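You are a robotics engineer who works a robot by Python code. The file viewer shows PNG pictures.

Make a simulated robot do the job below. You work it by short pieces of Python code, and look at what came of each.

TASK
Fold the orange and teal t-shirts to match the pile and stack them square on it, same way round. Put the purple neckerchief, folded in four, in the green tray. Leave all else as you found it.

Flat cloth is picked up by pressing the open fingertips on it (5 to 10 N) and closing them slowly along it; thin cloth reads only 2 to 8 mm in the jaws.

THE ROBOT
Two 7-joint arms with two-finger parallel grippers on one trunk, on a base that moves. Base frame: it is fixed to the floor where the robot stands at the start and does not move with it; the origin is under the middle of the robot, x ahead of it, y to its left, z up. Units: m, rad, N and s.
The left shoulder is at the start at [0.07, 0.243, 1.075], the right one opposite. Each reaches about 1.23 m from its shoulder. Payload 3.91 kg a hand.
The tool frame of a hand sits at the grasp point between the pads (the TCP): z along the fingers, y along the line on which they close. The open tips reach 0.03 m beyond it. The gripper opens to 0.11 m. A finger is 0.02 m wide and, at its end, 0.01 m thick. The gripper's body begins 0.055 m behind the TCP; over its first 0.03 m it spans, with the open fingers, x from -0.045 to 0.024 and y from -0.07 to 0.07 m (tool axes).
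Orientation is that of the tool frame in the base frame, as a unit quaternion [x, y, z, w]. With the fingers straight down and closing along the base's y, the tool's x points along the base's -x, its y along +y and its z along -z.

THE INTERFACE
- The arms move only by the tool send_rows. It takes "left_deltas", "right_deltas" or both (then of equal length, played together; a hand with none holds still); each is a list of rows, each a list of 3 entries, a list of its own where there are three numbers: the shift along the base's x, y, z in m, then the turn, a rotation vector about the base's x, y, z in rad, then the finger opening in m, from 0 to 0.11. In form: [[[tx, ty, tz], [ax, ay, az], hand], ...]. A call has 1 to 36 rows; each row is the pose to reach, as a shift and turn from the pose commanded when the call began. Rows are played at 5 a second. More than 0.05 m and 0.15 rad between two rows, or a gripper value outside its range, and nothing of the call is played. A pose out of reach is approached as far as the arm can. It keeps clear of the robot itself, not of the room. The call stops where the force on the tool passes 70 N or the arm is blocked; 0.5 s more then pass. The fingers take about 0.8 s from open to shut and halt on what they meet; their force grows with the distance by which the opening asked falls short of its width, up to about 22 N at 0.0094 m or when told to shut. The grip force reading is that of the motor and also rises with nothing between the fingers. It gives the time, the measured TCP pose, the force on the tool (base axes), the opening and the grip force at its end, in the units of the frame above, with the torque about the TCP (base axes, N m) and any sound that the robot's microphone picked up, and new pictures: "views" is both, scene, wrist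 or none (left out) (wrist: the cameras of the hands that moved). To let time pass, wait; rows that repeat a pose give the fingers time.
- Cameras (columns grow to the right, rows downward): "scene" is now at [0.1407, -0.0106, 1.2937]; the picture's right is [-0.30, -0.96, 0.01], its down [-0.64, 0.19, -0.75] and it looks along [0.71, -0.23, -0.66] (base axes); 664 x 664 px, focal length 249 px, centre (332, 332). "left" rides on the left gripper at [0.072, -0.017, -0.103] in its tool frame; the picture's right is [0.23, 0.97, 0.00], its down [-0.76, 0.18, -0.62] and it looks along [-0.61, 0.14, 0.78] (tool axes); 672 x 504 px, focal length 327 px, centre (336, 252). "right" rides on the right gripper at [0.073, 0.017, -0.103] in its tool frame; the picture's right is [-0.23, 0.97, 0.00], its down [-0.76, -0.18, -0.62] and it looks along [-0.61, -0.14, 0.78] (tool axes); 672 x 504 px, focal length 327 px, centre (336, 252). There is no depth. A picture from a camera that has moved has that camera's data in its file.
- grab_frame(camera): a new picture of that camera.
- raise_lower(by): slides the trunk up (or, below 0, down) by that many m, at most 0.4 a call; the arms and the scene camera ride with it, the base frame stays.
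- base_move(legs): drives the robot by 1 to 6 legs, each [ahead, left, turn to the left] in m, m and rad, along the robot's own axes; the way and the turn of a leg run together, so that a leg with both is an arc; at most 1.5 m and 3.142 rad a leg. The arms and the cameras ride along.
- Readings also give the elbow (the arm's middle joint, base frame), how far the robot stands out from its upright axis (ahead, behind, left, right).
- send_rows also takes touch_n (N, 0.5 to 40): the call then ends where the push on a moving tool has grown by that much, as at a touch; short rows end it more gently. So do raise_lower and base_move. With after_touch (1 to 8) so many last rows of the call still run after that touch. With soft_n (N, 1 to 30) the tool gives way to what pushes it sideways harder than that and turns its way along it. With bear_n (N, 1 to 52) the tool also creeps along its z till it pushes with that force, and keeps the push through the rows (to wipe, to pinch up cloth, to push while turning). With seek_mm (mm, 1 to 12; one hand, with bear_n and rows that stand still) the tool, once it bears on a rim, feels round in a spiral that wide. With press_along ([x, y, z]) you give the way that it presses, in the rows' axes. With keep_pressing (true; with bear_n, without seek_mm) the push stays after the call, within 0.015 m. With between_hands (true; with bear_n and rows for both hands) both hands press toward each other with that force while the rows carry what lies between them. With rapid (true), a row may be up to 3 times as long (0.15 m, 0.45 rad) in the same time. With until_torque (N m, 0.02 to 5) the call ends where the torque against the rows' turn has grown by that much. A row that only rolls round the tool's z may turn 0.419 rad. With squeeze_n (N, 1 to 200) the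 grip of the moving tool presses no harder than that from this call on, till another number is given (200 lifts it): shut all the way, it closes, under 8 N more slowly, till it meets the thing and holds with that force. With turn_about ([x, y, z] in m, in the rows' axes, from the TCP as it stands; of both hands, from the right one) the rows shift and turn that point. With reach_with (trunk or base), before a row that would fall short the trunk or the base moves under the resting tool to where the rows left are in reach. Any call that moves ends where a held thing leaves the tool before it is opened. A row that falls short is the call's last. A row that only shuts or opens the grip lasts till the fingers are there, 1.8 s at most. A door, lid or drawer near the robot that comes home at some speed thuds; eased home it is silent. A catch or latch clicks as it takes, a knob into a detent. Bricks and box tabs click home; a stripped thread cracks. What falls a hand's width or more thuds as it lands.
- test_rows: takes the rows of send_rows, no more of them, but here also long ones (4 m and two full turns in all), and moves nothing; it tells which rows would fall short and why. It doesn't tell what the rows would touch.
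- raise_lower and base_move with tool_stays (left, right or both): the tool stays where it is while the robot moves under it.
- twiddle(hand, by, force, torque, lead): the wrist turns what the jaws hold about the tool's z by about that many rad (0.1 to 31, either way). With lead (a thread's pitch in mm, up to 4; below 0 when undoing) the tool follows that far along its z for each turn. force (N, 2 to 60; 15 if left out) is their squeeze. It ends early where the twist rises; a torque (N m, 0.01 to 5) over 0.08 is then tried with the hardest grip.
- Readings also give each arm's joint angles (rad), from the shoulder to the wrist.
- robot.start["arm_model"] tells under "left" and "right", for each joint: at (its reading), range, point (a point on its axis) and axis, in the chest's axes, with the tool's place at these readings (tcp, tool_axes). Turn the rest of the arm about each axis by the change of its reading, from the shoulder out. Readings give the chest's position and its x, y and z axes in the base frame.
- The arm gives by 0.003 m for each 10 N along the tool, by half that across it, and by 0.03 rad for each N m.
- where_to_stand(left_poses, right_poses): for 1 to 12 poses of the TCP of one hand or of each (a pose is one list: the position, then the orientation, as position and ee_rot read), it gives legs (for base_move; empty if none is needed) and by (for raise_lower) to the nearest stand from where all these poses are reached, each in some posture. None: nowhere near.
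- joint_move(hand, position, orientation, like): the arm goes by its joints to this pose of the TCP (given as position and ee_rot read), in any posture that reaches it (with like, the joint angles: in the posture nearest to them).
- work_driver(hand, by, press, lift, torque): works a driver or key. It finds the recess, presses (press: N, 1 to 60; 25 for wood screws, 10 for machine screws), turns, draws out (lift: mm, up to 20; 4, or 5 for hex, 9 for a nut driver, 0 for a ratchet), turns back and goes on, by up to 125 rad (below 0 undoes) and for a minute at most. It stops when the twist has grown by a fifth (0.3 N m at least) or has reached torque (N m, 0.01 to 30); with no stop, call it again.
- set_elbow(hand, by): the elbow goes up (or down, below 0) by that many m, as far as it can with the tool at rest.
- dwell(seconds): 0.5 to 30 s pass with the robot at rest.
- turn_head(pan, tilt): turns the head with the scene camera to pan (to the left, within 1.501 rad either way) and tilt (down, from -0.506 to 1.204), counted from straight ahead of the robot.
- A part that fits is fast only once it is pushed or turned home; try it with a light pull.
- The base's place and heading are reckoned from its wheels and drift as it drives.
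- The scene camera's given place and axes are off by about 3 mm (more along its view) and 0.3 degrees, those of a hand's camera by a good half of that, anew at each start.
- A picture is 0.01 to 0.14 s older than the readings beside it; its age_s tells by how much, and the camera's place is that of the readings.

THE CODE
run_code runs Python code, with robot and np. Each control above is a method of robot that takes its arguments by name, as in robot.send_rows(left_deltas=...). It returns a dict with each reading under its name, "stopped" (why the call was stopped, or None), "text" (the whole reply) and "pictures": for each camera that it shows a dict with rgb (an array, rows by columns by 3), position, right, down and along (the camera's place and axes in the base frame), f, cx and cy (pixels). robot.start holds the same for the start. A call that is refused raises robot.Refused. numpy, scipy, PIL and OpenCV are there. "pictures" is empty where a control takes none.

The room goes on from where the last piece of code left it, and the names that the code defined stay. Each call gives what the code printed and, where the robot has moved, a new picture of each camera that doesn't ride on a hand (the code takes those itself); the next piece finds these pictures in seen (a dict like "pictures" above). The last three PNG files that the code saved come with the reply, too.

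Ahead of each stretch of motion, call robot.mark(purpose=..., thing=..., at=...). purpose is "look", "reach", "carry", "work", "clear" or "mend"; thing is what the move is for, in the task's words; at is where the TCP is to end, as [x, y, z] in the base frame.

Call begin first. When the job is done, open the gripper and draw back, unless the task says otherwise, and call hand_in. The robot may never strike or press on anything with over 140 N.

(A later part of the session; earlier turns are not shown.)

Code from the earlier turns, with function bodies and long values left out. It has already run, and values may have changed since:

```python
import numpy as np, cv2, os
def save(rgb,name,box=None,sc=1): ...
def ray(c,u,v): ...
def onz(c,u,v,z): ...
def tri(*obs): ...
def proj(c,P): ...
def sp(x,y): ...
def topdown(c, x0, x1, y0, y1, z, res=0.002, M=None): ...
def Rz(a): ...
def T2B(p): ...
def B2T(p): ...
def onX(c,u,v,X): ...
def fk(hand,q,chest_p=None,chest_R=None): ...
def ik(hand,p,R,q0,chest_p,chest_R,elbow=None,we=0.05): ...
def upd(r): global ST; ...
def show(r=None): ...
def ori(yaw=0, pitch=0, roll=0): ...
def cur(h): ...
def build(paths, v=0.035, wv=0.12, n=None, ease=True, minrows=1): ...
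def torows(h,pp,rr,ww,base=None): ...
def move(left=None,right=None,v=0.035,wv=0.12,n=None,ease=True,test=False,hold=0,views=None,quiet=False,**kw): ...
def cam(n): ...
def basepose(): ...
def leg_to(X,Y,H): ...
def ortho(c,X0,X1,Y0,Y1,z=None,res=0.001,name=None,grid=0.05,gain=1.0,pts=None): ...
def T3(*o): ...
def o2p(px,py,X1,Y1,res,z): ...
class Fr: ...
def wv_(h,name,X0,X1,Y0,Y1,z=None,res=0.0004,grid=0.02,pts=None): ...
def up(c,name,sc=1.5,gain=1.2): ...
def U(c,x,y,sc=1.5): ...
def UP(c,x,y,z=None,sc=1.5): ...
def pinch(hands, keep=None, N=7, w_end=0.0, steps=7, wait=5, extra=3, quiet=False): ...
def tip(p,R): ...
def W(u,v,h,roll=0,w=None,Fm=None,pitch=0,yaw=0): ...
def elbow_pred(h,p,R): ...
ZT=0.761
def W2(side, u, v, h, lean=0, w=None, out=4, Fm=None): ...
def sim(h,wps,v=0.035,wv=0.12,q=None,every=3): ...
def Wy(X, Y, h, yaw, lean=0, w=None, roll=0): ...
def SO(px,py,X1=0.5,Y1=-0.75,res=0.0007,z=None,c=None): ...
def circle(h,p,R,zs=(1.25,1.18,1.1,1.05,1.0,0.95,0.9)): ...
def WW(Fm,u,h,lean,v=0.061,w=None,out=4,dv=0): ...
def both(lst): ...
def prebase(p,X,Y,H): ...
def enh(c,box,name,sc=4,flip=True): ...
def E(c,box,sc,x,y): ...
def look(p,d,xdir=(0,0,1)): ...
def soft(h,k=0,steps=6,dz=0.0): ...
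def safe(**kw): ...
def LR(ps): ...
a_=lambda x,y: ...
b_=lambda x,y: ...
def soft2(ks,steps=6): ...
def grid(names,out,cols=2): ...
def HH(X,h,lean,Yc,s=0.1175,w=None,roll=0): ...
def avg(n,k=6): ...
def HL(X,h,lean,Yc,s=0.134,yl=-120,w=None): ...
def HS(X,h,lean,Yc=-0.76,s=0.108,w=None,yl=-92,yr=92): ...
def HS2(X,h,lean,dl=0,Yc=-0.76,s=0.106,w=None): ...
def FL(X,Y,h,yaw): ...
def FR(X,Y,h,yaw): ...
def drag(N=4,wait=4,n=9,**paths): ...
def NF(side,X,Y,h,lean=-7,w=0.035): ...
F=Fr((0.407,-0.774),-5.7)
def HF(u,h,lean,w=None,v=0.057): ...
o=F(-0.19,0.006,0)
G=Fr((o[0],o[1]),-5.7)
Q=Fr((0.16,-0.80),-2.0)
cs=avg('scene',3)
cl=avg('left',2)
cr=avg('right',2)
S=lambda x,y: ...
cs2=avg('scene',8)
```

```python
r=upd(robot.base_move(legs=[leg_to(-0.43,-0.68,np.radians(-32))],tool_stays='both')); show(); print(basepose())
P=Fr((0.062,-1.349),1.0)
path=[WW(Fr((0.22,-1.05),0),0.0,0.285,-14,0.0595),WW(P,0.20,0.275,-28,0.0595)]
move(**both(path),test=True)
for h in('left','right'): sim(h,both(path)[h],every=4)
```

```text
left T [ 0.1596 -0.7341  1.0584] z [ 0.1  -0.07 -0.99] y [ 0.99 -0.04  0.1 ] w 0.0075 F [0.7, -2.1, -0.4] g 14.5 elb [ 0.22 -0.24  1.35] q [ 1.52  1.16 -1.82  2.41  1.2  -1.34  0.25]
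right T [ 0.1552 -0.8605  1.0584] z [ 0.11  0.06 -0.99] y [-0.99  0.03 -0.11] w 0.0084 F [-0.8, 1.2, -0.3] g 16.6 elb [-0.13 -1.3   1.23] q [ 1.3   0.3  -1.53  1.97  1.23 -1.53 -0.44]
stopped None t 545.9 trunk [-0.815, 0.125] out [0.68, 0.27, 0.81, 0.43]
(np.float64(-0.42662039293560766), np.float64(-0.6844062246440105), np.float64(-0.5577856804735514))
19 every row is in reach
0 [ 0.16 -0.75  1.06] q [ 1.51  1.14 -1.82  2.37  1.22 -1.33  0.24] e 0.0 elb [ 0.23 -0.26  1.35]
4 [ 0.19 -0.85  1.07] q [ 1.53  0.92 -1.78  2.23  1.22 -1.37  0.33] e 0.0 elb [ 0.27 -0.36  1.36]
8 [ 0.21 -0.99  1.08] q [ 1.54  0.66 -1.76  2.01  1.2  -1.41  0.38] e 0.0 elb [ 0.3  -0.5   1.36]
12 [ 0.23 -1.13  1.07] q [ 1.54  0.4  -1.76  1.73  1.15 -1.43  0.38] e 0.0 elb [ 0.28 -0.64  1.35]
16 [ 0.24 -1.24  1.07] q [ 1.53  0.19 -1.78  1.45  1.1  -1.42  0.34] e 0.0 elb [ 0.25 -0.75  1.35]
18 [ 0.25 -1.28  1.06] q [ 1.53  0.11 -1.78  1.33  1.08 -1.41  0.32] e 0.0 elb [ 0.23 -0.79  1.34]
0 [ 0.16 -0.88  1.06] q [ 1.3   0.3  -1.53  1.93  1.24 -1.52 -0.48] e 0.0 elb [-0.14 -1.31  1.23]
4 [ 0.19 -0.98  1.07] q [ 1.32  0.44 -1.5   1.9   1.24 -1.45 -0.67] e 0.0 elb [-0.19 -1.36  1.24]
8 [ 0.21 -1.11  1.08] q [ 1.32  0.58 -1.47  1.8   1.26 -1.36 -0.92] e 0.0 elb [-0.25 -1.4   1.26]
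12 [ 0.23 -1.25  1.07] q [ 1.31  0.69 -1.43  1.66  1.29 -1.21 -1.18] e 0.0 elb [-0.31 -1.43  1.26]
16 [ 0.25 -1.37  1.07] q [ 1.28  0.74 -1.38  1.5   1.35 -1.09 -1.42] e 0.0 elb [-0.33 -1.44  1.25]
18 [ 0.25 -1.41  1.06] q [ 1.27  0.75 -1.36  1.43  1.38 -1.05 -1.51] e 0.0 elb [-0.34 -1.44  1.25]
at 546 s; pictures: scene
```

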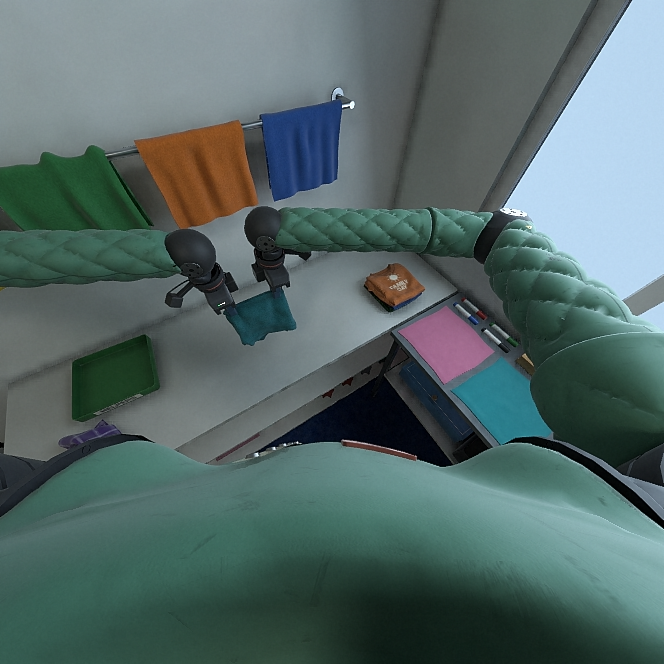

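```python
H=0.062; vv=0.0595
path=[WW(Fr((0.15,-0.95),-1),0.0,0.285,-18,vv),WW(Fr((0.18,-1.15),0),0.0,0.285,-28,vv),WW(P,0.20,0.275,-32,vv)]
lay=[WW(P,0.21,H+0.135,-34,vv),WW(P,0.14,H+0.11,-36,vv),WW(P,0.075,H+0.062,-36,vv),WW(P,0.035,H+0.03,-35,vv),WW(P,0.018,H+0.018,-34,vv)]
move(**both(path+lay),test=True)
sim('left',both(path+lay)['left'],every=4); sim('right',both(path+lay)['right'],every=4)
```

```text
30 every row is in reach
0 [ 0.16 -0.75  1.06] q [ 1.51  1.13 -1.82  2.39  1.19 -1.34  0.26] e 0.0 elb [ 0.23 -0.26  1.35]
4 [ 0.14 -0.84  1.07] q [ 1.52  0.9  -1.8   2.34  1.1  -1.44  0.46] e 0.0 elb [ 0.28 -0.37  1.35]
8 [ 0.15 -0.96  1.07] q [ 1.53  0.65 -1.79  2.18  1.04 -1.52  0.56] e 0.0 elb [ 0.3  -0.51  1.35]
12 [ 0.17 -1.1   1.07] q [ 1.53  0.4  -1.79  1.91  1.   -1.55  0.55] e 0.0 elb [ 0.28 -0.64  1.35]
16 [ 0.23 -1.26  1.07] q [ 1.52  0.15 -1.77  1.45  1.01 -1.47  0.38] e 0.0 elb [ 0.24 -0.77  1.34]
20 [ 0.25 -1.28  0.98] q [ 1.44  0.08 -1.83  1.28  0.92 -1.38  0.37] e 0.0 elb [ 0.21 -0.8   1.29]
24 [ 0.15 -1.29  0.93] q [ 1.39  0.   -1.88  1.37  0.84 -1.46  0.54] e 0.0 elb [ 0.19 -0.83  1.26]
28 [ 0.08 -1.29  0.88] q [ 1.31 -0.06 -1.92  1.36  0.8  -1.48  0.63] e 0.0 elb [ 0.16 -0.85  1.22]
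29 [ 0.06 -1.29  0.87] q [ 1.29 -0.07 -1.92  1.36  0.8  -1.47  0.64] e 0.0 elb [ 0.15 -0.86  1.21]
0 [ 0.15 -0.88  1.06] q [ 1.3   0.31 -1.53  1.96  1.22 -1.52 -0.47] e 0.0 elb [-0.14 -1.31  1.23]
4 [ 0.14 -0.97  1.07] q [ 1.3   0.5  -1.52  2.04  1.15 -1.42 -0.57] e 0.0 elb [-0.22 -1.38  1.24]
8 [ 0.14 -1.09  1.07] q [ 1.29  0.69 -1.49  2.03  1.11 -1.27 -0.76] e 0.0 elb [-0.31 -1.43  1.25]
12 [ 0.17 -1.22  1.07] q [ 1.28  0.82 -1.45  1.9   1.16 -1.09 -1.03] e 0.0 elb [-0.37 -1.45  1.26]
16 [ 0.23 -1.38  1.07] q [ 1.28  0.8  -1.41  1.55  1.35 -0.98 -1.42] e 0.0 elb [-0.37 -1.45  1.26]
20 [ 0.26 -1.41  0.98] q [ 1.2   0.74 -1.41  1.39  1.35 -0.84 -1.54] e 0.0 elb [-0.34 -1.43  1.22]
24 [ 0.15 -1.41  0.93] q [ 1.1   0.92 -1.42  1.59  1.28 -0.72 -1.5 ] e 0.0 elb [-0.44 -1.45  1.21]
28 [ 0.08 -1.41  0.88] q [ 1.01  1.01 -1.45  1.65  1.25 -0.64 -1.5 ] e 0.0 elb [-0.5  -1.45  1.2 ]
29 [ 0.06 -1.41  0.87] q [ 1.    1.02 -1.46  1.66  1.24 -0.64 -1.5 ] e 0.0 elb [-0.51 -1.45  1.2 ]
at 547 s; pictures: scene
```

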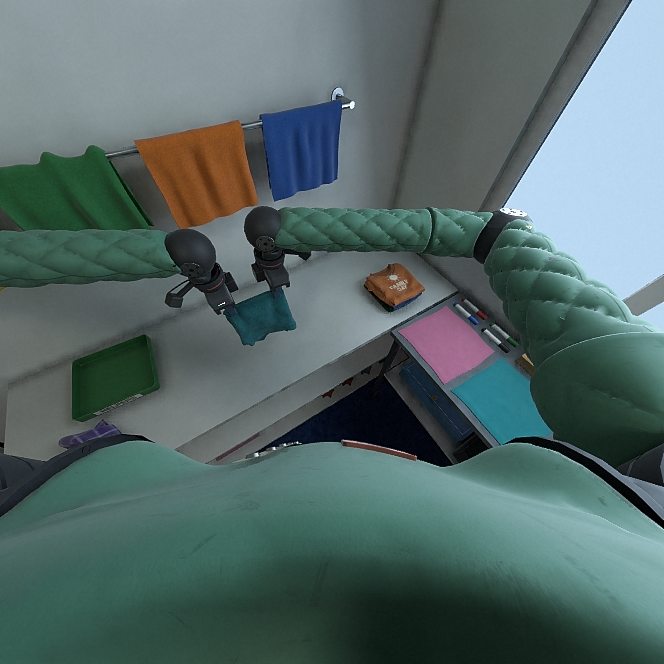

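```python
upd(robot.set_elbow(hand='left',by=-0.16)); upd(robot.set_elbow(hand='right',by=-0.16)); show()
move(**both(path+lay),test=True)
sim('left',both(path+lay)['left'],every=6); sim('right',both(path+lay)['right'],every=6)
```

```text
left T [ 0.1596 -0.7341  1.0586] z [ 0.1  -0.07 -0.99] y [ 0.99 -0.04  0.1 ] w 0.0075 F [0.9, -1.5, -0.5] g 14.7 elb [ 0.18 -0.22  1.19] q [ 0.78  1.11 -1.    2.41  1.12 -1.65  0.12]
right T [ 0.1552 -0.8597  1.0588] z [ 0.11  0.06 -0.99] y [-0.99  0.03 -0.11] w 0.0084 F [-0.6, 0.6, -0.2] g 17.0 elb [-0.17 -1.24  1.08] q [ 0.97  0.23 -1.21  1.97  1.01 -1.84 -0.59]
stopped None t 550.9 trunk [-0.815, 0.125] out [0.65, 0.27, 0.8, 0.41]
30 every row is in reach
0 [ 0.16 -0.75  1.06] q [ 0.79  1.08 -1.01  2.39  1.1  -1.66  0.12] e 0.0 elb [ 0.18 -0.24  1.19]
6 [ 0.14 -0.9   1.07] q [ 0.93  0.73 -1.14  2.28  0.85 -1.87  0.26] e 0.0 elb [ 0.23 -0.42  1.13]
12 [ 0.17 -1.1   1.07] q [ 1.07  0.38 -1.26  1.91  0.66 -1.89  0.24] e 0.0 elb [ 0.23 -0.62  1.14]
18 [ 0.25 -1.28  1.06] q [ 1.19  0.09 -1.31  1.34  0.58 -1.69  0.1 ] e 0.0 elb [ 0.19 -0.78  1.18]
24 [ 0.15 -1.29  0.93] q [ 1.06  0.03 -1.44  1.37  0.43 -1.67  0.25] e 0.0 elb [ 0.15 -0.79  1.11]
29 [ 0.06 -1.29  0.87] q [ 0.96 -0.03 -1.49  1.36  0.38 -1.67  0.34] e 0.0 elb [ 0.11 -0.8   1.07]
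0 [ 0.15 -0.88  1.06] q [ 0.97  0.25 -1.2   1.96  1.   -1.82 -0.62] e 0.0 elb [-0.17 -1.25  1.08]
6 [ 0.14 -1.03  1.07] q [ 0.95  0.52 -1.11  2.06  0.96 -1.63 -0.82] e 0.0 elb [-0.28 -1.35  1.1 ]
12 [ 0.17 -1.22  1.07] q [ 0.93  0.73 -0.99  1.9   1.02 -1.34 -1.17] e 0.0 elb [-0.38 -1.4   1.13]
18 [ 0.25 -1.41  1.06] q [ 0.99  0.68 -0.93  1.45  1.16 -1.18 -1.59] e 0.0 elb [-0.35 -1.4   1.15]
24 [ 0.15 -1.41  0.93] q [ 0.77  0.83 -0.92  1.58  1.14 -0.95 -1.62] e 0.0 elb [-0.46 -1.4   1.1 ]
29 [ 0.06 -1.41  0.87] q [ 0.63  0.94 -0.93  1.66  1.14 -0.86 -1.63] e 0.0 elb [-0.54 -1.4   1.1 ]
at 551 s; pictures: scene
```

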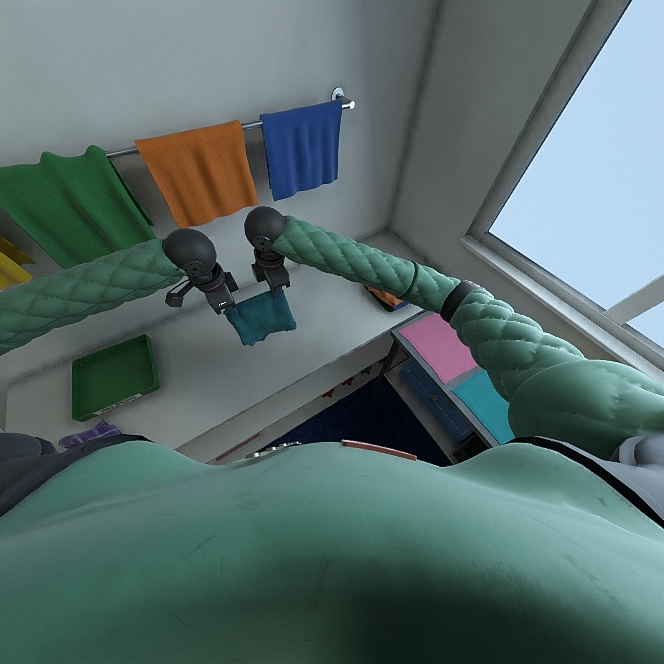

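```python
safe(**both(path),v=0.032)
robot.dwell(seconds=0.6)
cs=avg('scene',3); save(np.asarray(cs['rgb'])*1.3,'s.png',(320,200,470,350),6)
cl=avg('left',2); cr=avg('right',2); up(cl,'l.png',gain=1.3); up(cr,'r.png',gain=1.3)
```

```text
left T [ 0.2438 -1.286   1.0607] z [ 0.53 -0.06 -0.85] y [0.85 0.01 0.53] w 0.0073 F [0.4, -1.1, -0.7] g 14.0 elb [ 0.21 -0.77  1.22] q [ 1.28  0.11 -1.43  1.37  0.7  -1.66  0.18]
right T [ 0.2455 -1.4104  1.0604] z [ 0.53  0.07 -0.85] y [-0.85 -0.02 -0.53] w 0.0081 F [-0.4, 0.9, -0.3] g 16.0 elb [-0.36 -1.41  1.18] q [ 1.04  0.74 -1.02  1.49  1.21 -1.13 -1.56]
stopped None t 556.5 trunk [-0.815, 0.125] out [0.99, 0.27, 0.34, 0.68]
at 558 s; pictures: scene, s.png, l.png, r.png
```

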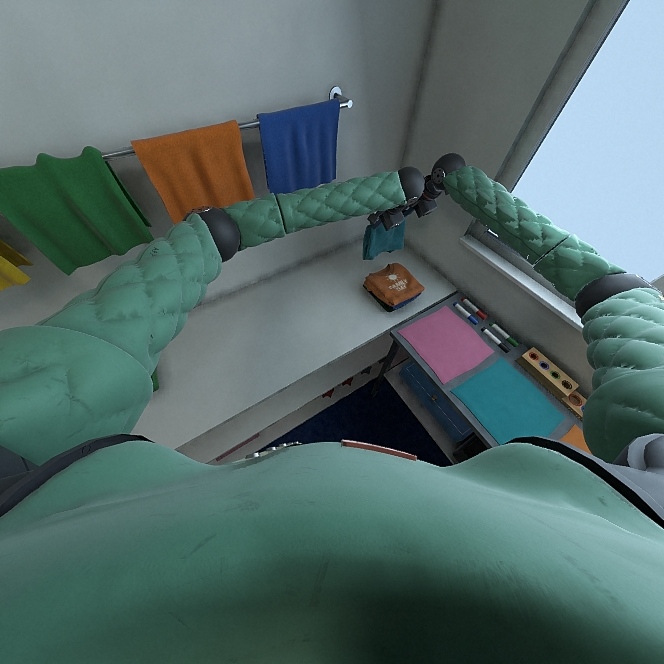

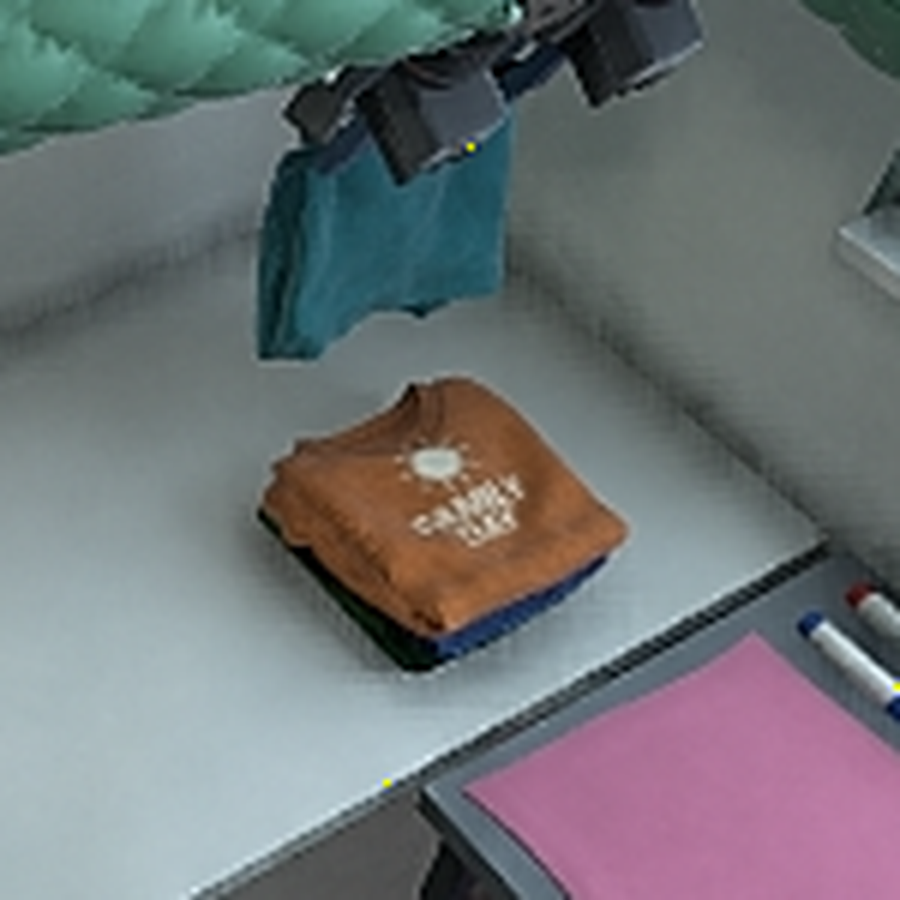

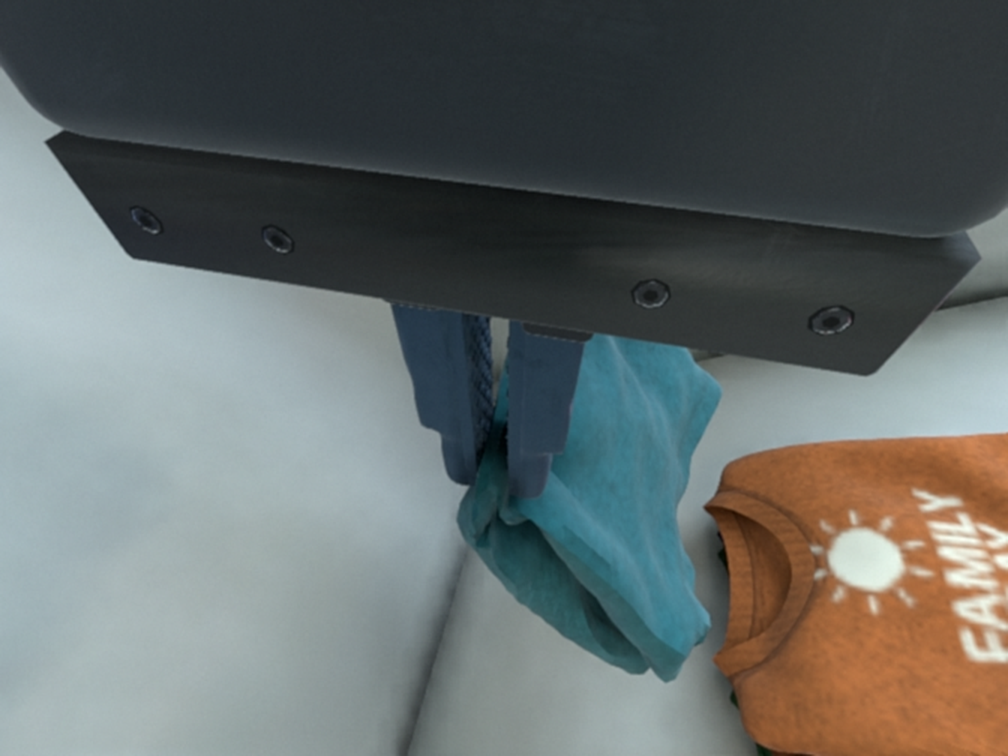

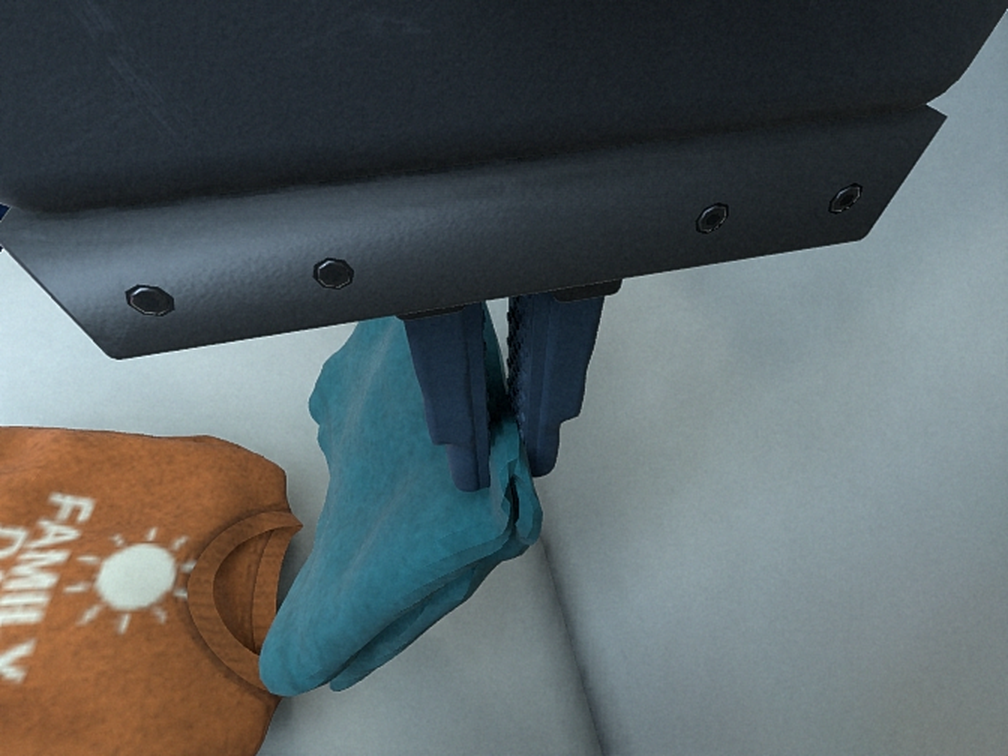

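```python
S=lambda x,y:(cs,320+x/6,200+y/6)
for n,a,b in[('sun',(866,560),(135,577)),('collarLtip',(713,657),(303,526)),('F',(968,657),(52,497)),('Y',(915,492),(3,685))]:
    q,e=T3(U(cl,*a),U(cr,*b)); print(n,q,e,P.inv(q))
print('collarR',T3(U(cl,704,508),S(412,385)))
print('hemR',T3(U(cl,720,390),U(cr,265,680)),'hemL',T3(U(cl,710,622),U(cr,310,405)))
print('teal collarR',T3(S(420,316),U(cr,333,688)), 'shL',T3(S(260,357),U(cl,640,673)))
for n,p,z in[('green near L',(410,672),0.002),('orange near L',(437,632),0.04),('orange near R',(627,535),0.045),('blue R',(608,560),0.022),('green far L',(260,515),0.008)]:
    q=B2T(onz(*S(*p),ZT+z)); print(n,q,P.inv(q))
for c,p in[(cl,(900,438)),(cl,(760,455)),(cr,(100,430)),(cr,(210,437))]:
    q=UP(c,*p,ZT+0.048); print(q,P.inv(q))
```

```text
sun [ 0.1709 -1.3546  0.8275] 0.0004 [ 0.1088 -0.0075]
collarLtip [ 0.2576 -1.3068  0.8042] 0.0005 [0.1963 0.0388]
F [ 0.1334 -1.3112  0.8257] 0.0095 [0.072  0.0365]
Y [ 0.1372 -1.399   0.8194] 0.0027 [ 0.0743 -0.0513]
collarR (array([ 0.2595, -1.4082,  0.8015]), 0.0012)
hemR (array([ 0.2244, -1.4275,  0.9002]), 0.0005) hemL (array([ 0.2327, -1.2886,  0.9095]), 0.0001)
teal collarR (array([ 0.2708, -1.4182,  0.8494]), 0.0038) shL (array([ 0.2722, -1.2727,  0.8826]), 0.001)
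green near L [ 0.0738 -1.2673  0.763 ] [0.0132 0.0815]
orange near L [ 0.0714 -1.2786  0.801 ] [0.0107 0.0702]
orange near R [ 0.0653 -1.4372  0.806 ] [ 0.0017 -0.0882]
blue R [ 0.0668 -1.4307  0.783 ] [ 0.0034 -0.0818]
green far L [ 0.2377 -1.261   0.769 ] [0.1772 0.0849]
[ 0.1365 -1.4445  0.809 ] [ 0.0728 -0.0967]
[ 0.2179 -1.4427  0.809 ] [ 0.1543 -0.0964]
[ 0.129  -1.2517  0.809 ] [0.0687 0.0961]
[ 0.1899 -1.2453  0.809 ] [0.1296 0.1015]
at 558 s; pictures: none, as the robot has not moved
```

```python
P=Fr((0.062,-1.350),1.0)
lay=[WW(P,u,h,l,vv) for u,h,l in[(0.203,0.235,-35),(0.19,0.192,-38),(0.158,0.178,-40),(0.118,0.165,-41),(0.072,0.132,-42),(0.036,0.102,-42),(0.018,0.086,-42)]]
safe(**both(lay),v=0.017,wv=0.1)
cs=avg('scene',3); save(np.asarray(cs['rgb'])*1.3,'s.png',(330,220,470,340),6)
cl=avg('left',2); cr=avg('right',2); up(cl,'l.png',gain=1.3); up(cr,'r.png',gain=1.3)
```

```text
left T [ 0.0592 -1.2882  0.8691] z [ 0.67 -0.05 -0.74] y [0.74 0.02 0.67] w 0.0073 F [0.4, -1.1, -0.4] g 14.0 elb [ 0.12 -0.82  1.1 ] q [ 1.06 -0.05 -1.66  1.37  0.4  -1.71  0.48]
right T [ 0.0607 -1.4126  0.8698] z [ 0.67  0.08 -0.74] y [-0.74 -0.01 -0.67] w 0.0081 F [0.2, 0.9, -0.2] g 15.9 elb [-0.56 -1.41  1.13] q [ 0.64  1.   -1.    1.69  1.18 -0.64 -1.63]
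stopped None t 562.0 trunk [-0.815, 0.125] out [0.83, 0.27, 0.31, 0.78]
at 564 s; pictures: scene, s.png, l.png, r.png
```

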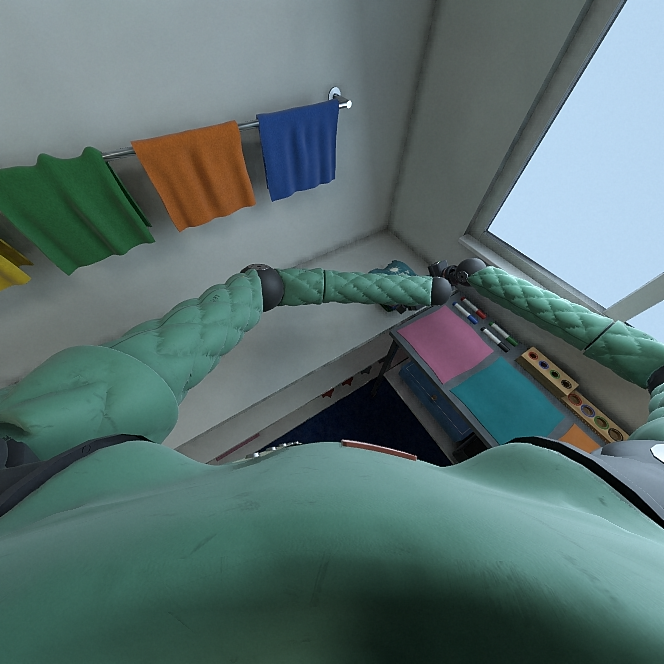

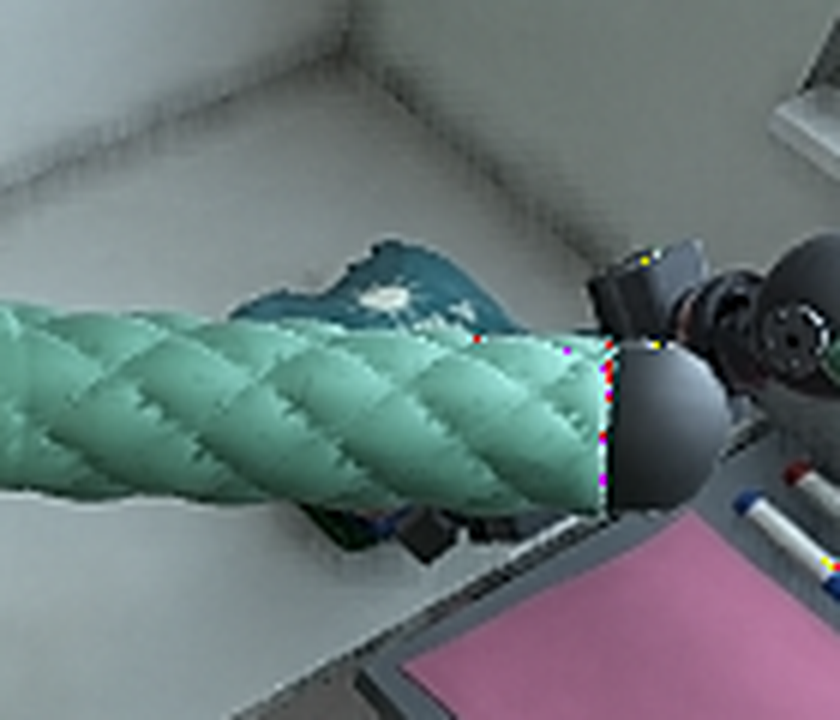

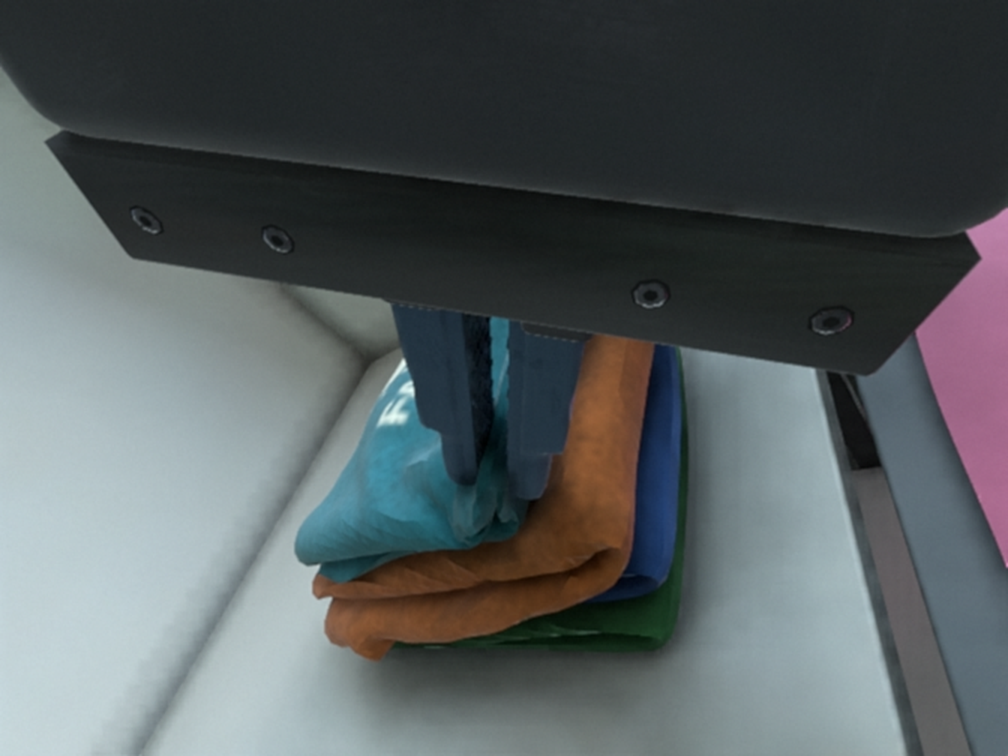

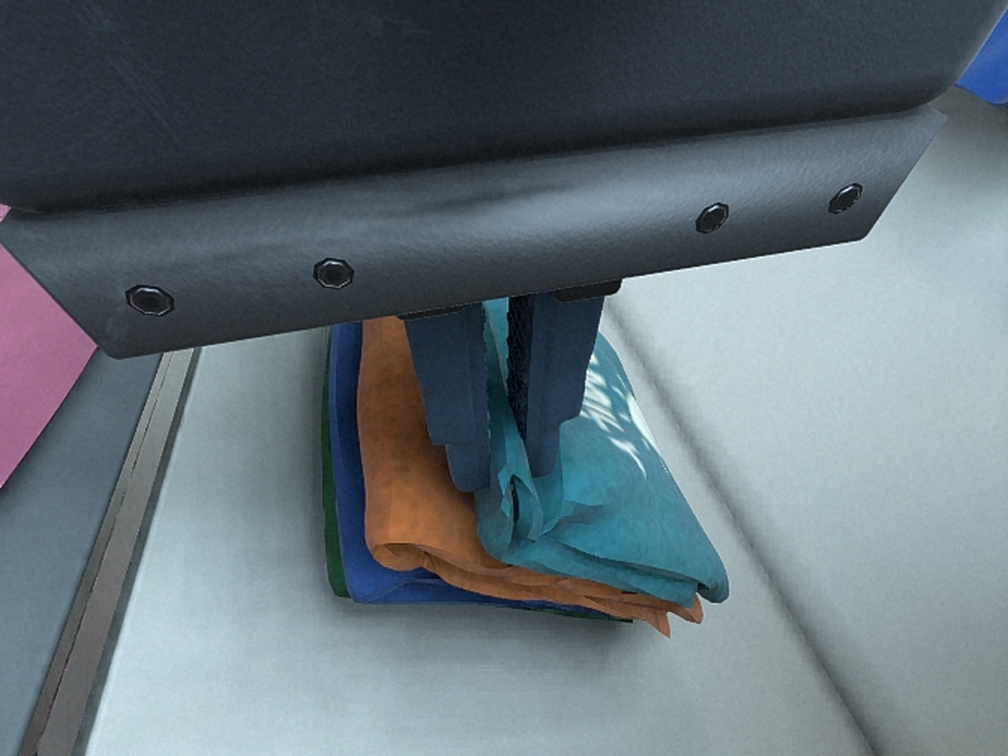

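```python
S=lambda x,y:(cs,330+x/6,220+y/6)
for n,c,p,h in[('teal farL',cl,(297,552),0.06),('orange farL',cl,(313,592),0.042),('orange nearL',cl,(628,550),0.042),('green nearL',cl,(665,645),0.004),('blue nearL',cl,(660,585),0.02),('teal sideL',cl,(470,548),0.068),('teal farR',cr,(727,597),0.055),('orange farR',cr,(702,620),0.04),('orange nearR',cr,(370,555),0.042),('blue nearR',cr,(352,600),0.018),('green nearR',cr,(335,592),0.005),('teal sideR',cr,(500,560),0.068)]:
    q=UP(c,*p,ZT+h); print(n,q,P.inv(q))
print('sun',[B2T(onz(*S(383,297),ZT+h)).round(3) for h in(0.075,0.085,0.095)],T3(S(383,297),U(cr,640,425)))
print('collarR',[B2T(onz(*S(348,252),ZT+h)).round(3) for h in(0.045,0.055,0.065)])
print('farR',T3(S(395,241),U(cr,727,590)),'farL',T3(S(232,316),U(cl,297,552)))
```

```text
teal farL [ 0.2599 -1.2886  0.821 ] [0.1989 0.0579]
orange farL [ 0.257  -1.2741  0.803 ] [0.1963 0.0725]
orange nearL [ 0.0625 -1.2807  0.803 ] [0.0017 0.0693]
green nearL [ 0.0695 -1.266   0.765 ] [0.009  0.0839]
blue nearL [ 0.0634 -1.2792  0.781 ] [0.0026 0.0708]
teal sideL [ 0.1059 -1.2727  0.829 ] [0.0453 0.0765]
teal farR [ 0.2643 -1.4274  0.816 ] [ 0.2009 -0.0809]
orange farR [ 0.2561 -1.4337  0.801 ] [ 0.1926 -0.087 ]
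orange nearR [ 0.06   -1.4226  0.803 ] [-0.0032 -0.0726]
blue nearR [ 0.067  -1.4258  0.779 ] [ 0.0037 -0.0759]
green nearR [ 0.0676 -1.4176  0.766 ] [ 0.0044 -0.0677]
teal sideR [ 0.0884 -1.4334  0.829 ] [ 0.0249 -0.0838]
sun [array([ 0.196, -1.38 ,  0.836]), array([ 0.189, -1.371,  0.846]), array([ 0.182, -1.363,  0.856])] (array([ 0.1829, -1.3646,  0.852 ]), 0.0016)
collarR [array([ 0.267, -1.413,  0.806]), array([ 0.259, -1.405,  0.816]), array([ 0.252, -1.396,  0.826])]
farR (array([ 0.2411, -1.4304,  0.8274]), 0.0002) farL (array([ 0.2417, -1.2846,  0.8289]), 0.0012)
at 564 s; pictures: none, as the robot has not moved
```

```python
safe(**both([WW(P,0.011,0.076,-44,vv,dv=0.002)]),n=4,quiet=True)
robot.mark(purpose='clear',thing='teal t-shirt',at=list(T2B(np.array([0.06,-1.33,1.0]))))
move(**both([WW(P,0.008,0.079,-44,vv,0.034,dv=0.002)]),n=4,quiet=True)
safe(**both([WW(P,-0.018,0.10,-42,vv,0.038,dv=0.002),WW(P,-0.025,0.15,-30,vv,0.038,dv=0.004),WW(P,0.06,0.23,-8,0.062,0.038,dv=0.015)]),v=0.022,wv=0.1)
cs=avg('scene',3); save(np.asarray(cs['rgb'])*1.3,'s.png',(330,220,470,340),6)
cl=avg('left',2); cr=avg('right',2); up(cl,'l.png',gain=1.3); up(cr,'r.png',gain=1.3)
```

```text
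left T [ 0.1171 -1.2693  1.0205] z [ 0.14 -0.07 -0.99] y [0.99 0.02 0.14] w 0.0374 F [-0.1, -0.2, -0.2] g 0.0 elb [ 0.18 -0.76  1.13] q [ 1.09  0.08 -1.25  1.48  0.9  -1.73  0.24]
right T [ 0.1197 -1.3966  1.0203] z [ 0.14  0.07 -0.99] y [-0.99 -0.02 -0.14] w 0.0376 F [0.5, -0.1, 0.0] g 0.0 elb [-0.41 -1.43  1.18] q [ 1.02  0.84 -1.07  1.63  1.26 -1.5  -1.47]
stopped None t 569.7 trunk [-0.815, 0.125] out [0.9, 0.27, 0.33, 0.72]
at 570 s; pictures: scene, s.png, l.png, r.png
```

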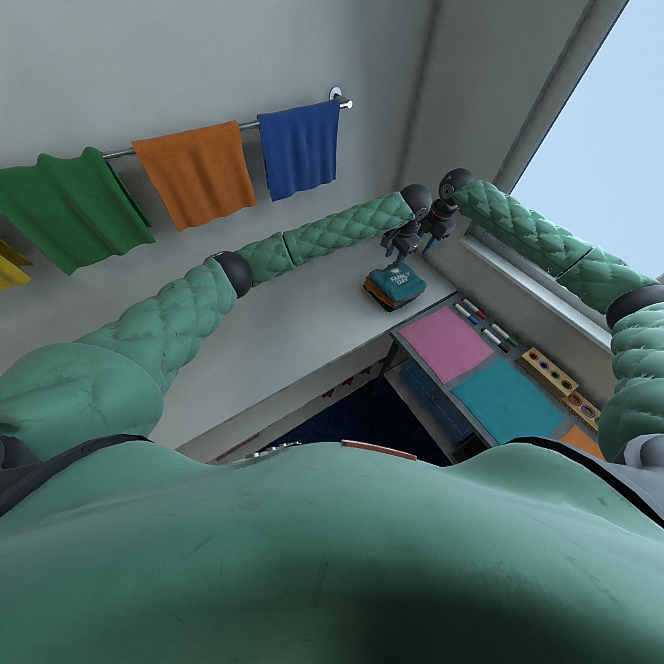

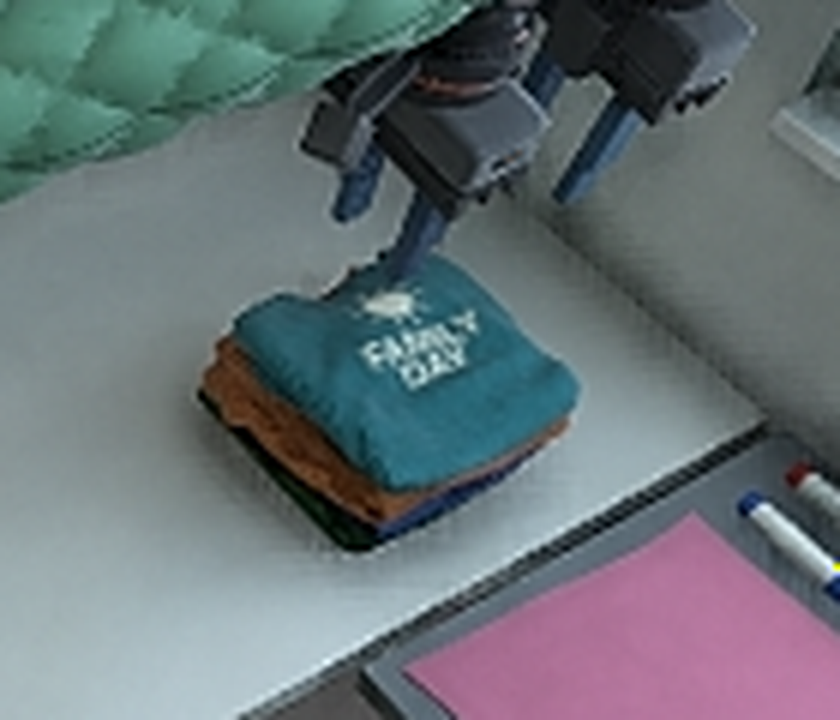

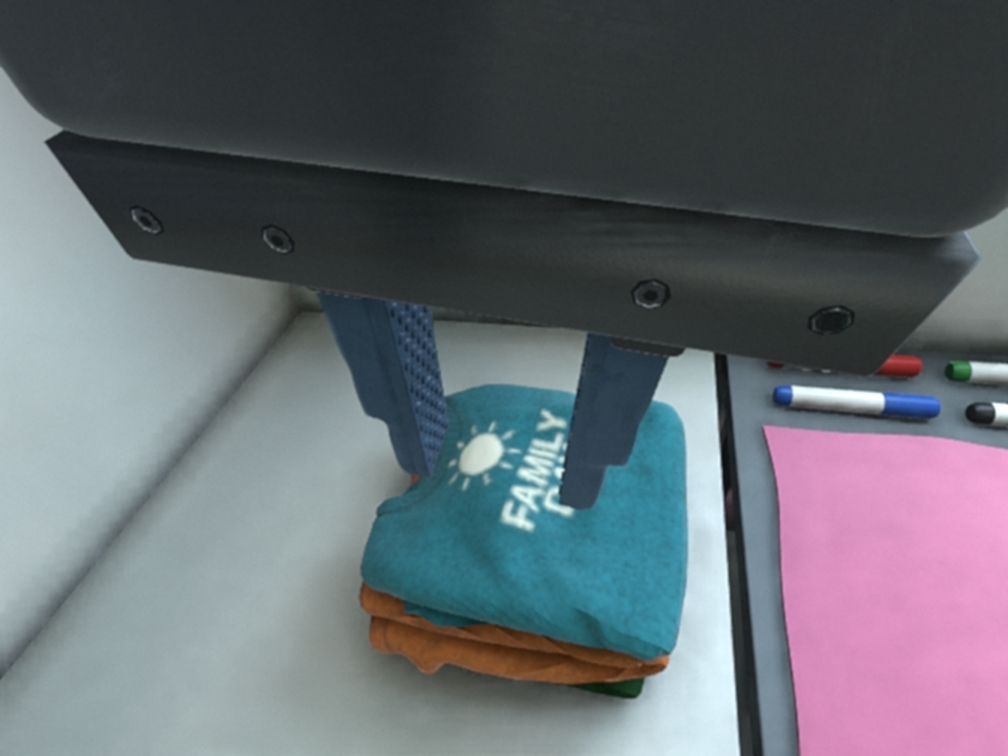

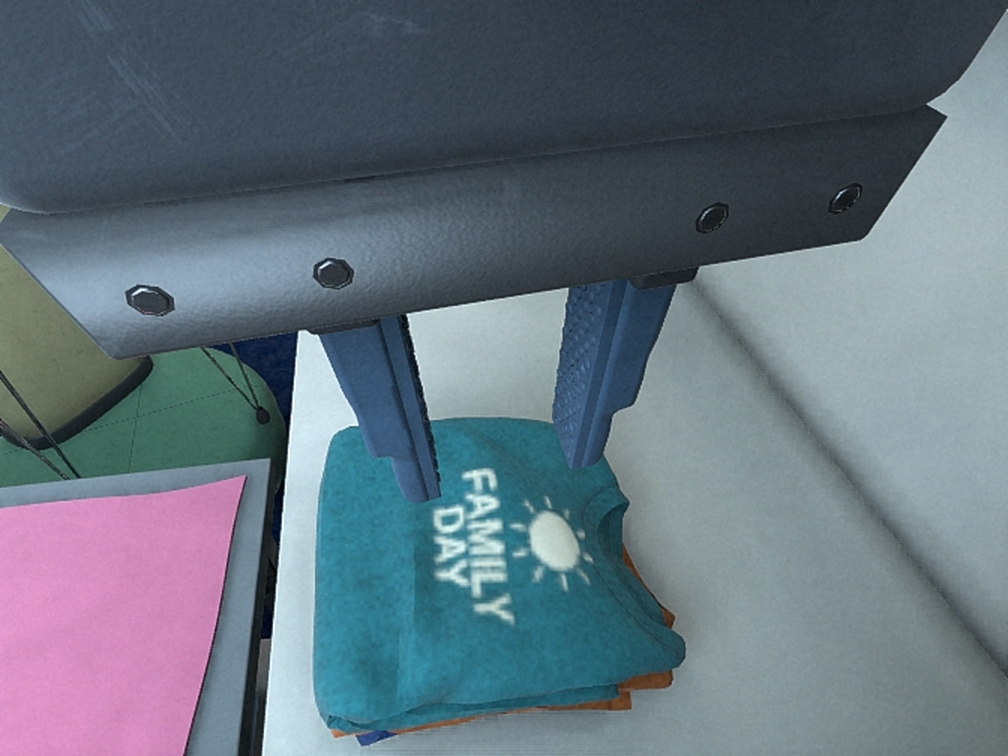

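```python
cl=avg('left',6); cr=avg('right',6)
for n,a,b in[('sun',(481,453),(554,541)),('F',(530,528),(463,470)),('Y',(541,411),(514,622)),('collarL',(378,515),(628,503))]:
    q,e=T3(U(cl,*a),U(cr,*b)); print(n,q,e,P.inv(q))
for n,c,p,h in[('nearL',cl,(672,650),0.062),('nearM',cl,(687,520),0.066),('nearR',cr,(322,715),0.062),('nearM',cr,(315,580),0.066),('farL',cl,(362,572),0.06),('farR',cr,(684,655),0.055),('sideL',cl,(520,632),0.065),('sideR',cr,(500,712),0.065),('sideR2',cl,(540,389),0.075),('sideL2',cr,(490,418),0.075),('green nearL',cl,(640,695),0.004),('orange nearL',cl,(667,665),0.04),('blue nearR',cr,(360,743),0.018)]:
    q=UP(c,*p,ZT+h); print(n,q,P.inv(q))
enh(cr,(190,260,480,504),'r.png',3.5); enh(cl,(220,240,480,480),'l.png',3.8)
```

```text
sun [ 0.178  -1.3642  0.853 ] 0.0005 [ 0.1157 -0.0162]
F [ 0.1332 -1.3144  0.8604] 0.0001 [0.0718 0.0344]
Y [ 0.1448 -1.4033  0.8555] 0.0002 [ 0.0819 -0.0547]
collarL [ 0.2522 -1.328   0.8125] 0.002 [0.1906 0.0187]
nearL [ 0.0525 -1.2789  0.823 ] [-0.0083  0.0712]
nearM [ 0.0452 -1.3536  0.827 ] [-0.0168 -0.0033]
nearR [ 0.0499 -1.4186  0.823 ] [-0.0133 -0.0684]
nearM [ 0.0448 -1.3536  0.827 ] [-0.0172 -0.0033]
farL [ 0.2388 -1.2848  0.821 ] [0.178  0.0622]
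farR [ 0.247  -1.4272  0.816 ] [ 0.1836 -0.0804]
sideL [ 0.1324 -1.27    0.826 ] [0.0717 0.0788]
sideR [ 0.1346 -1.4347  0.826 ] [ 0.0711 -0.086 ]
sideR2 [ 0.154  -1.4411  0.836 ] [ 0.0904 -0.0927]
sideL2 [ 0.1642 -1.2571  0.836 ] [0.1038 0.0911]
green nearL [ 0.0636 -1.2676  0.765 ] [0.003  0.0823]
orange nearL [ 0.0525 -1.2774  0.801 ] [-0.0083  0.0728]
blue nearR [ 0.0639 -1.4268  0.779 ] [ 0.0005 -0.0768]
at 570 s; pictures: r.png, l.png
```

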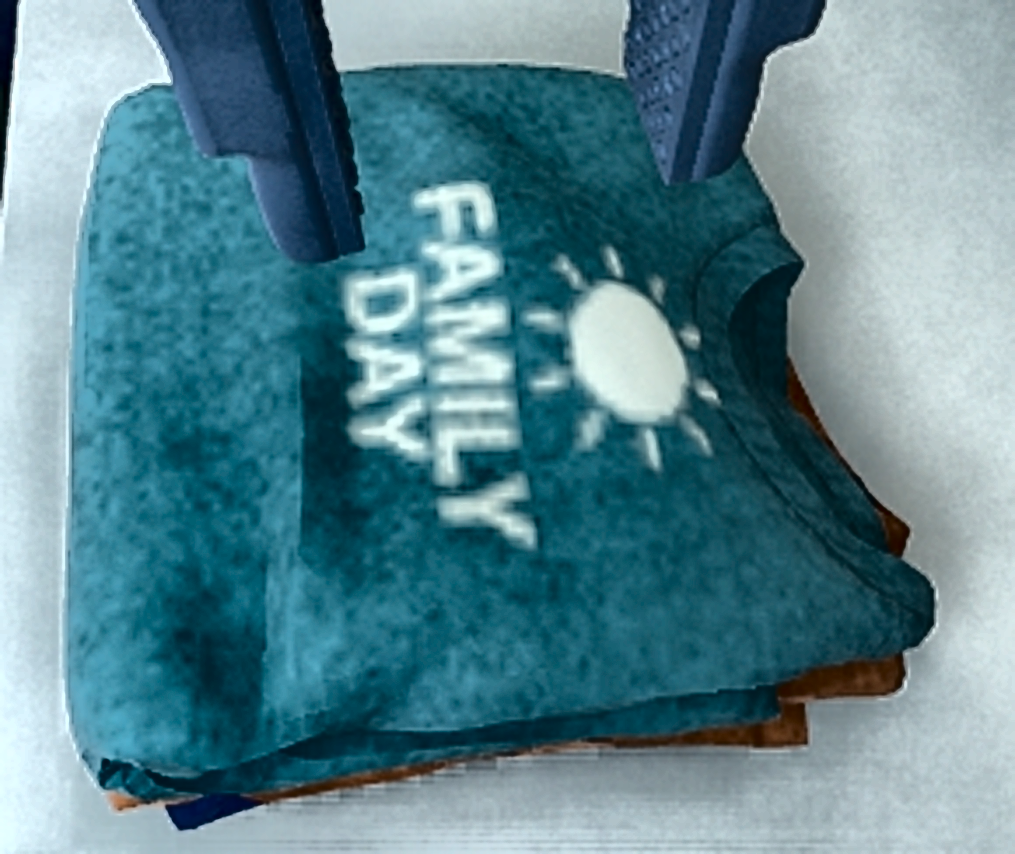

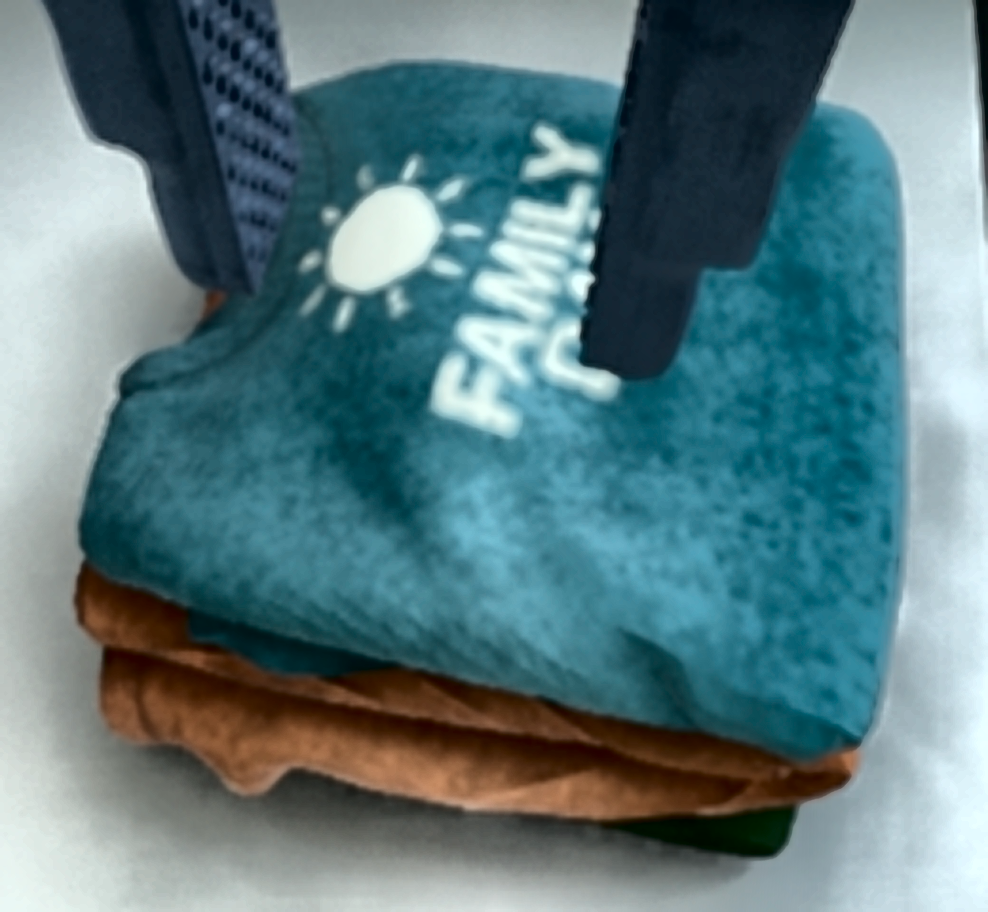

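```python
BX,BY=-0.42,-0.47
def pre(wp):
    p,R,w=wp; return (prebase(p,BX,BY,0.0),Rz(basepose()[2])@R,w)
robot.mark(purpose='reach',thing='purple neckerchief',at=list(T2B(np.array([0.12,-0.24,0.98]))))
Lp=pre(Wy(0.10,-0.22,0.21,0,2,0.05)); Rp=pre(Wy(0.10,-0.56,0.21,0,2,0.05))
sim('left',[Lp],every=5); sim('right',[Rp],every=5)
safe(left=[Lp],right=[Rp],v=0.04,wv=0.14)
```

```text
0 [ 0.12 -1.25  1.02] q [ 1.07  0.13 -1.23  1.52  0.91 -1.74  0.26] e 0.0 elb [ 0.18 -0.75  1.13]
5 [ 0.13 -1.11  1.01] q [ 0.95  0.34 -1.15  1.81  0.93 -1.84  0.54] e 0.0 elb [ 0.2  -0.63  1.09]
10 [ 0.14 -0.94  1.01] q [ 0.79  0.62 -1.02  2.1   1.   -1.89  0.84] e 0.0 elb [ 0.19 -0.46  1.07]
15 [ 0.15 -0.79  1.  ] q [ 0.61  0.9  -0.88  2.27  1.09 -1.81  1.03] e 0.0 elb [ 0.16 -0.3   1.1 ]
17 [ 0.15 -0.75  1.  ] q [ 0.55  0.99 -0.83  2.3   1.12 -1.76  1.07] e 0.0 elb [ 0.15 -0.26  1.12]
0 [ 0.12 -1.39  1.02] q [ 1.02  0.82 -1.07  1.64  1.24 -1.52 -1.38] e 0.0 elb [-0.41 -1.44  1.17]
5 [ 0.08 -1.31  1.02] q [ 0.95  0.83 -1.06  1.83  1.16 -1.59 -0.75] e 0.0 elb [-0.42 -1.43  1.15]
10 [ 0.04 -1.21  1.01] q [ 0.85  0.78 -1.03  2.02  1.08 -1.73  0.04] e 0.0 elb [-0.42 -1.41  1.11]
15 [-0.   -1.11  1.  ] q [ 0.74  0.68 -0.99  2.17  1.02 -1.89  0.78] e 0.0 elb [-0.4  -1.37  1.05]
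20 [-0.03 -1.04  1.  ] q [ 0.65  0.58 -0.96  2.25  0.98 -2.01  1.3 ] e 0.0 elb [-0.39 -1.33  1.  ]
left T [ 0.1475 -0.7474  1.0016] z [-0.03  0.01 -1.  ] y [ 0.53  0.85 -0.  ] w 0.0506 F [0.1, -0.1, -0.1] g 0.1 elb [ 0.19 -0.25  1.18] q [ 0.82  1.06 -1.15  2.32  1.18 -1.63  1.18]
right T [-0.0332 -1.0352  1.0019] z [-0.03  0.02 -1.  ] y [ 0.53  0.85 -0.  ] w 0.0497 F [0.4, -0.2, 0.2] g 0.1 elb [-0.38 -1.39  1.11] q [ 0.9   0.72 -1.25  2.27  1.12 -1.77  1.43]
stopped None t 574.4 trunk [-0.815, 0.125] out [0.58, 0.27, 0.78, 0.66]
at 574 s; pictures: scene
```

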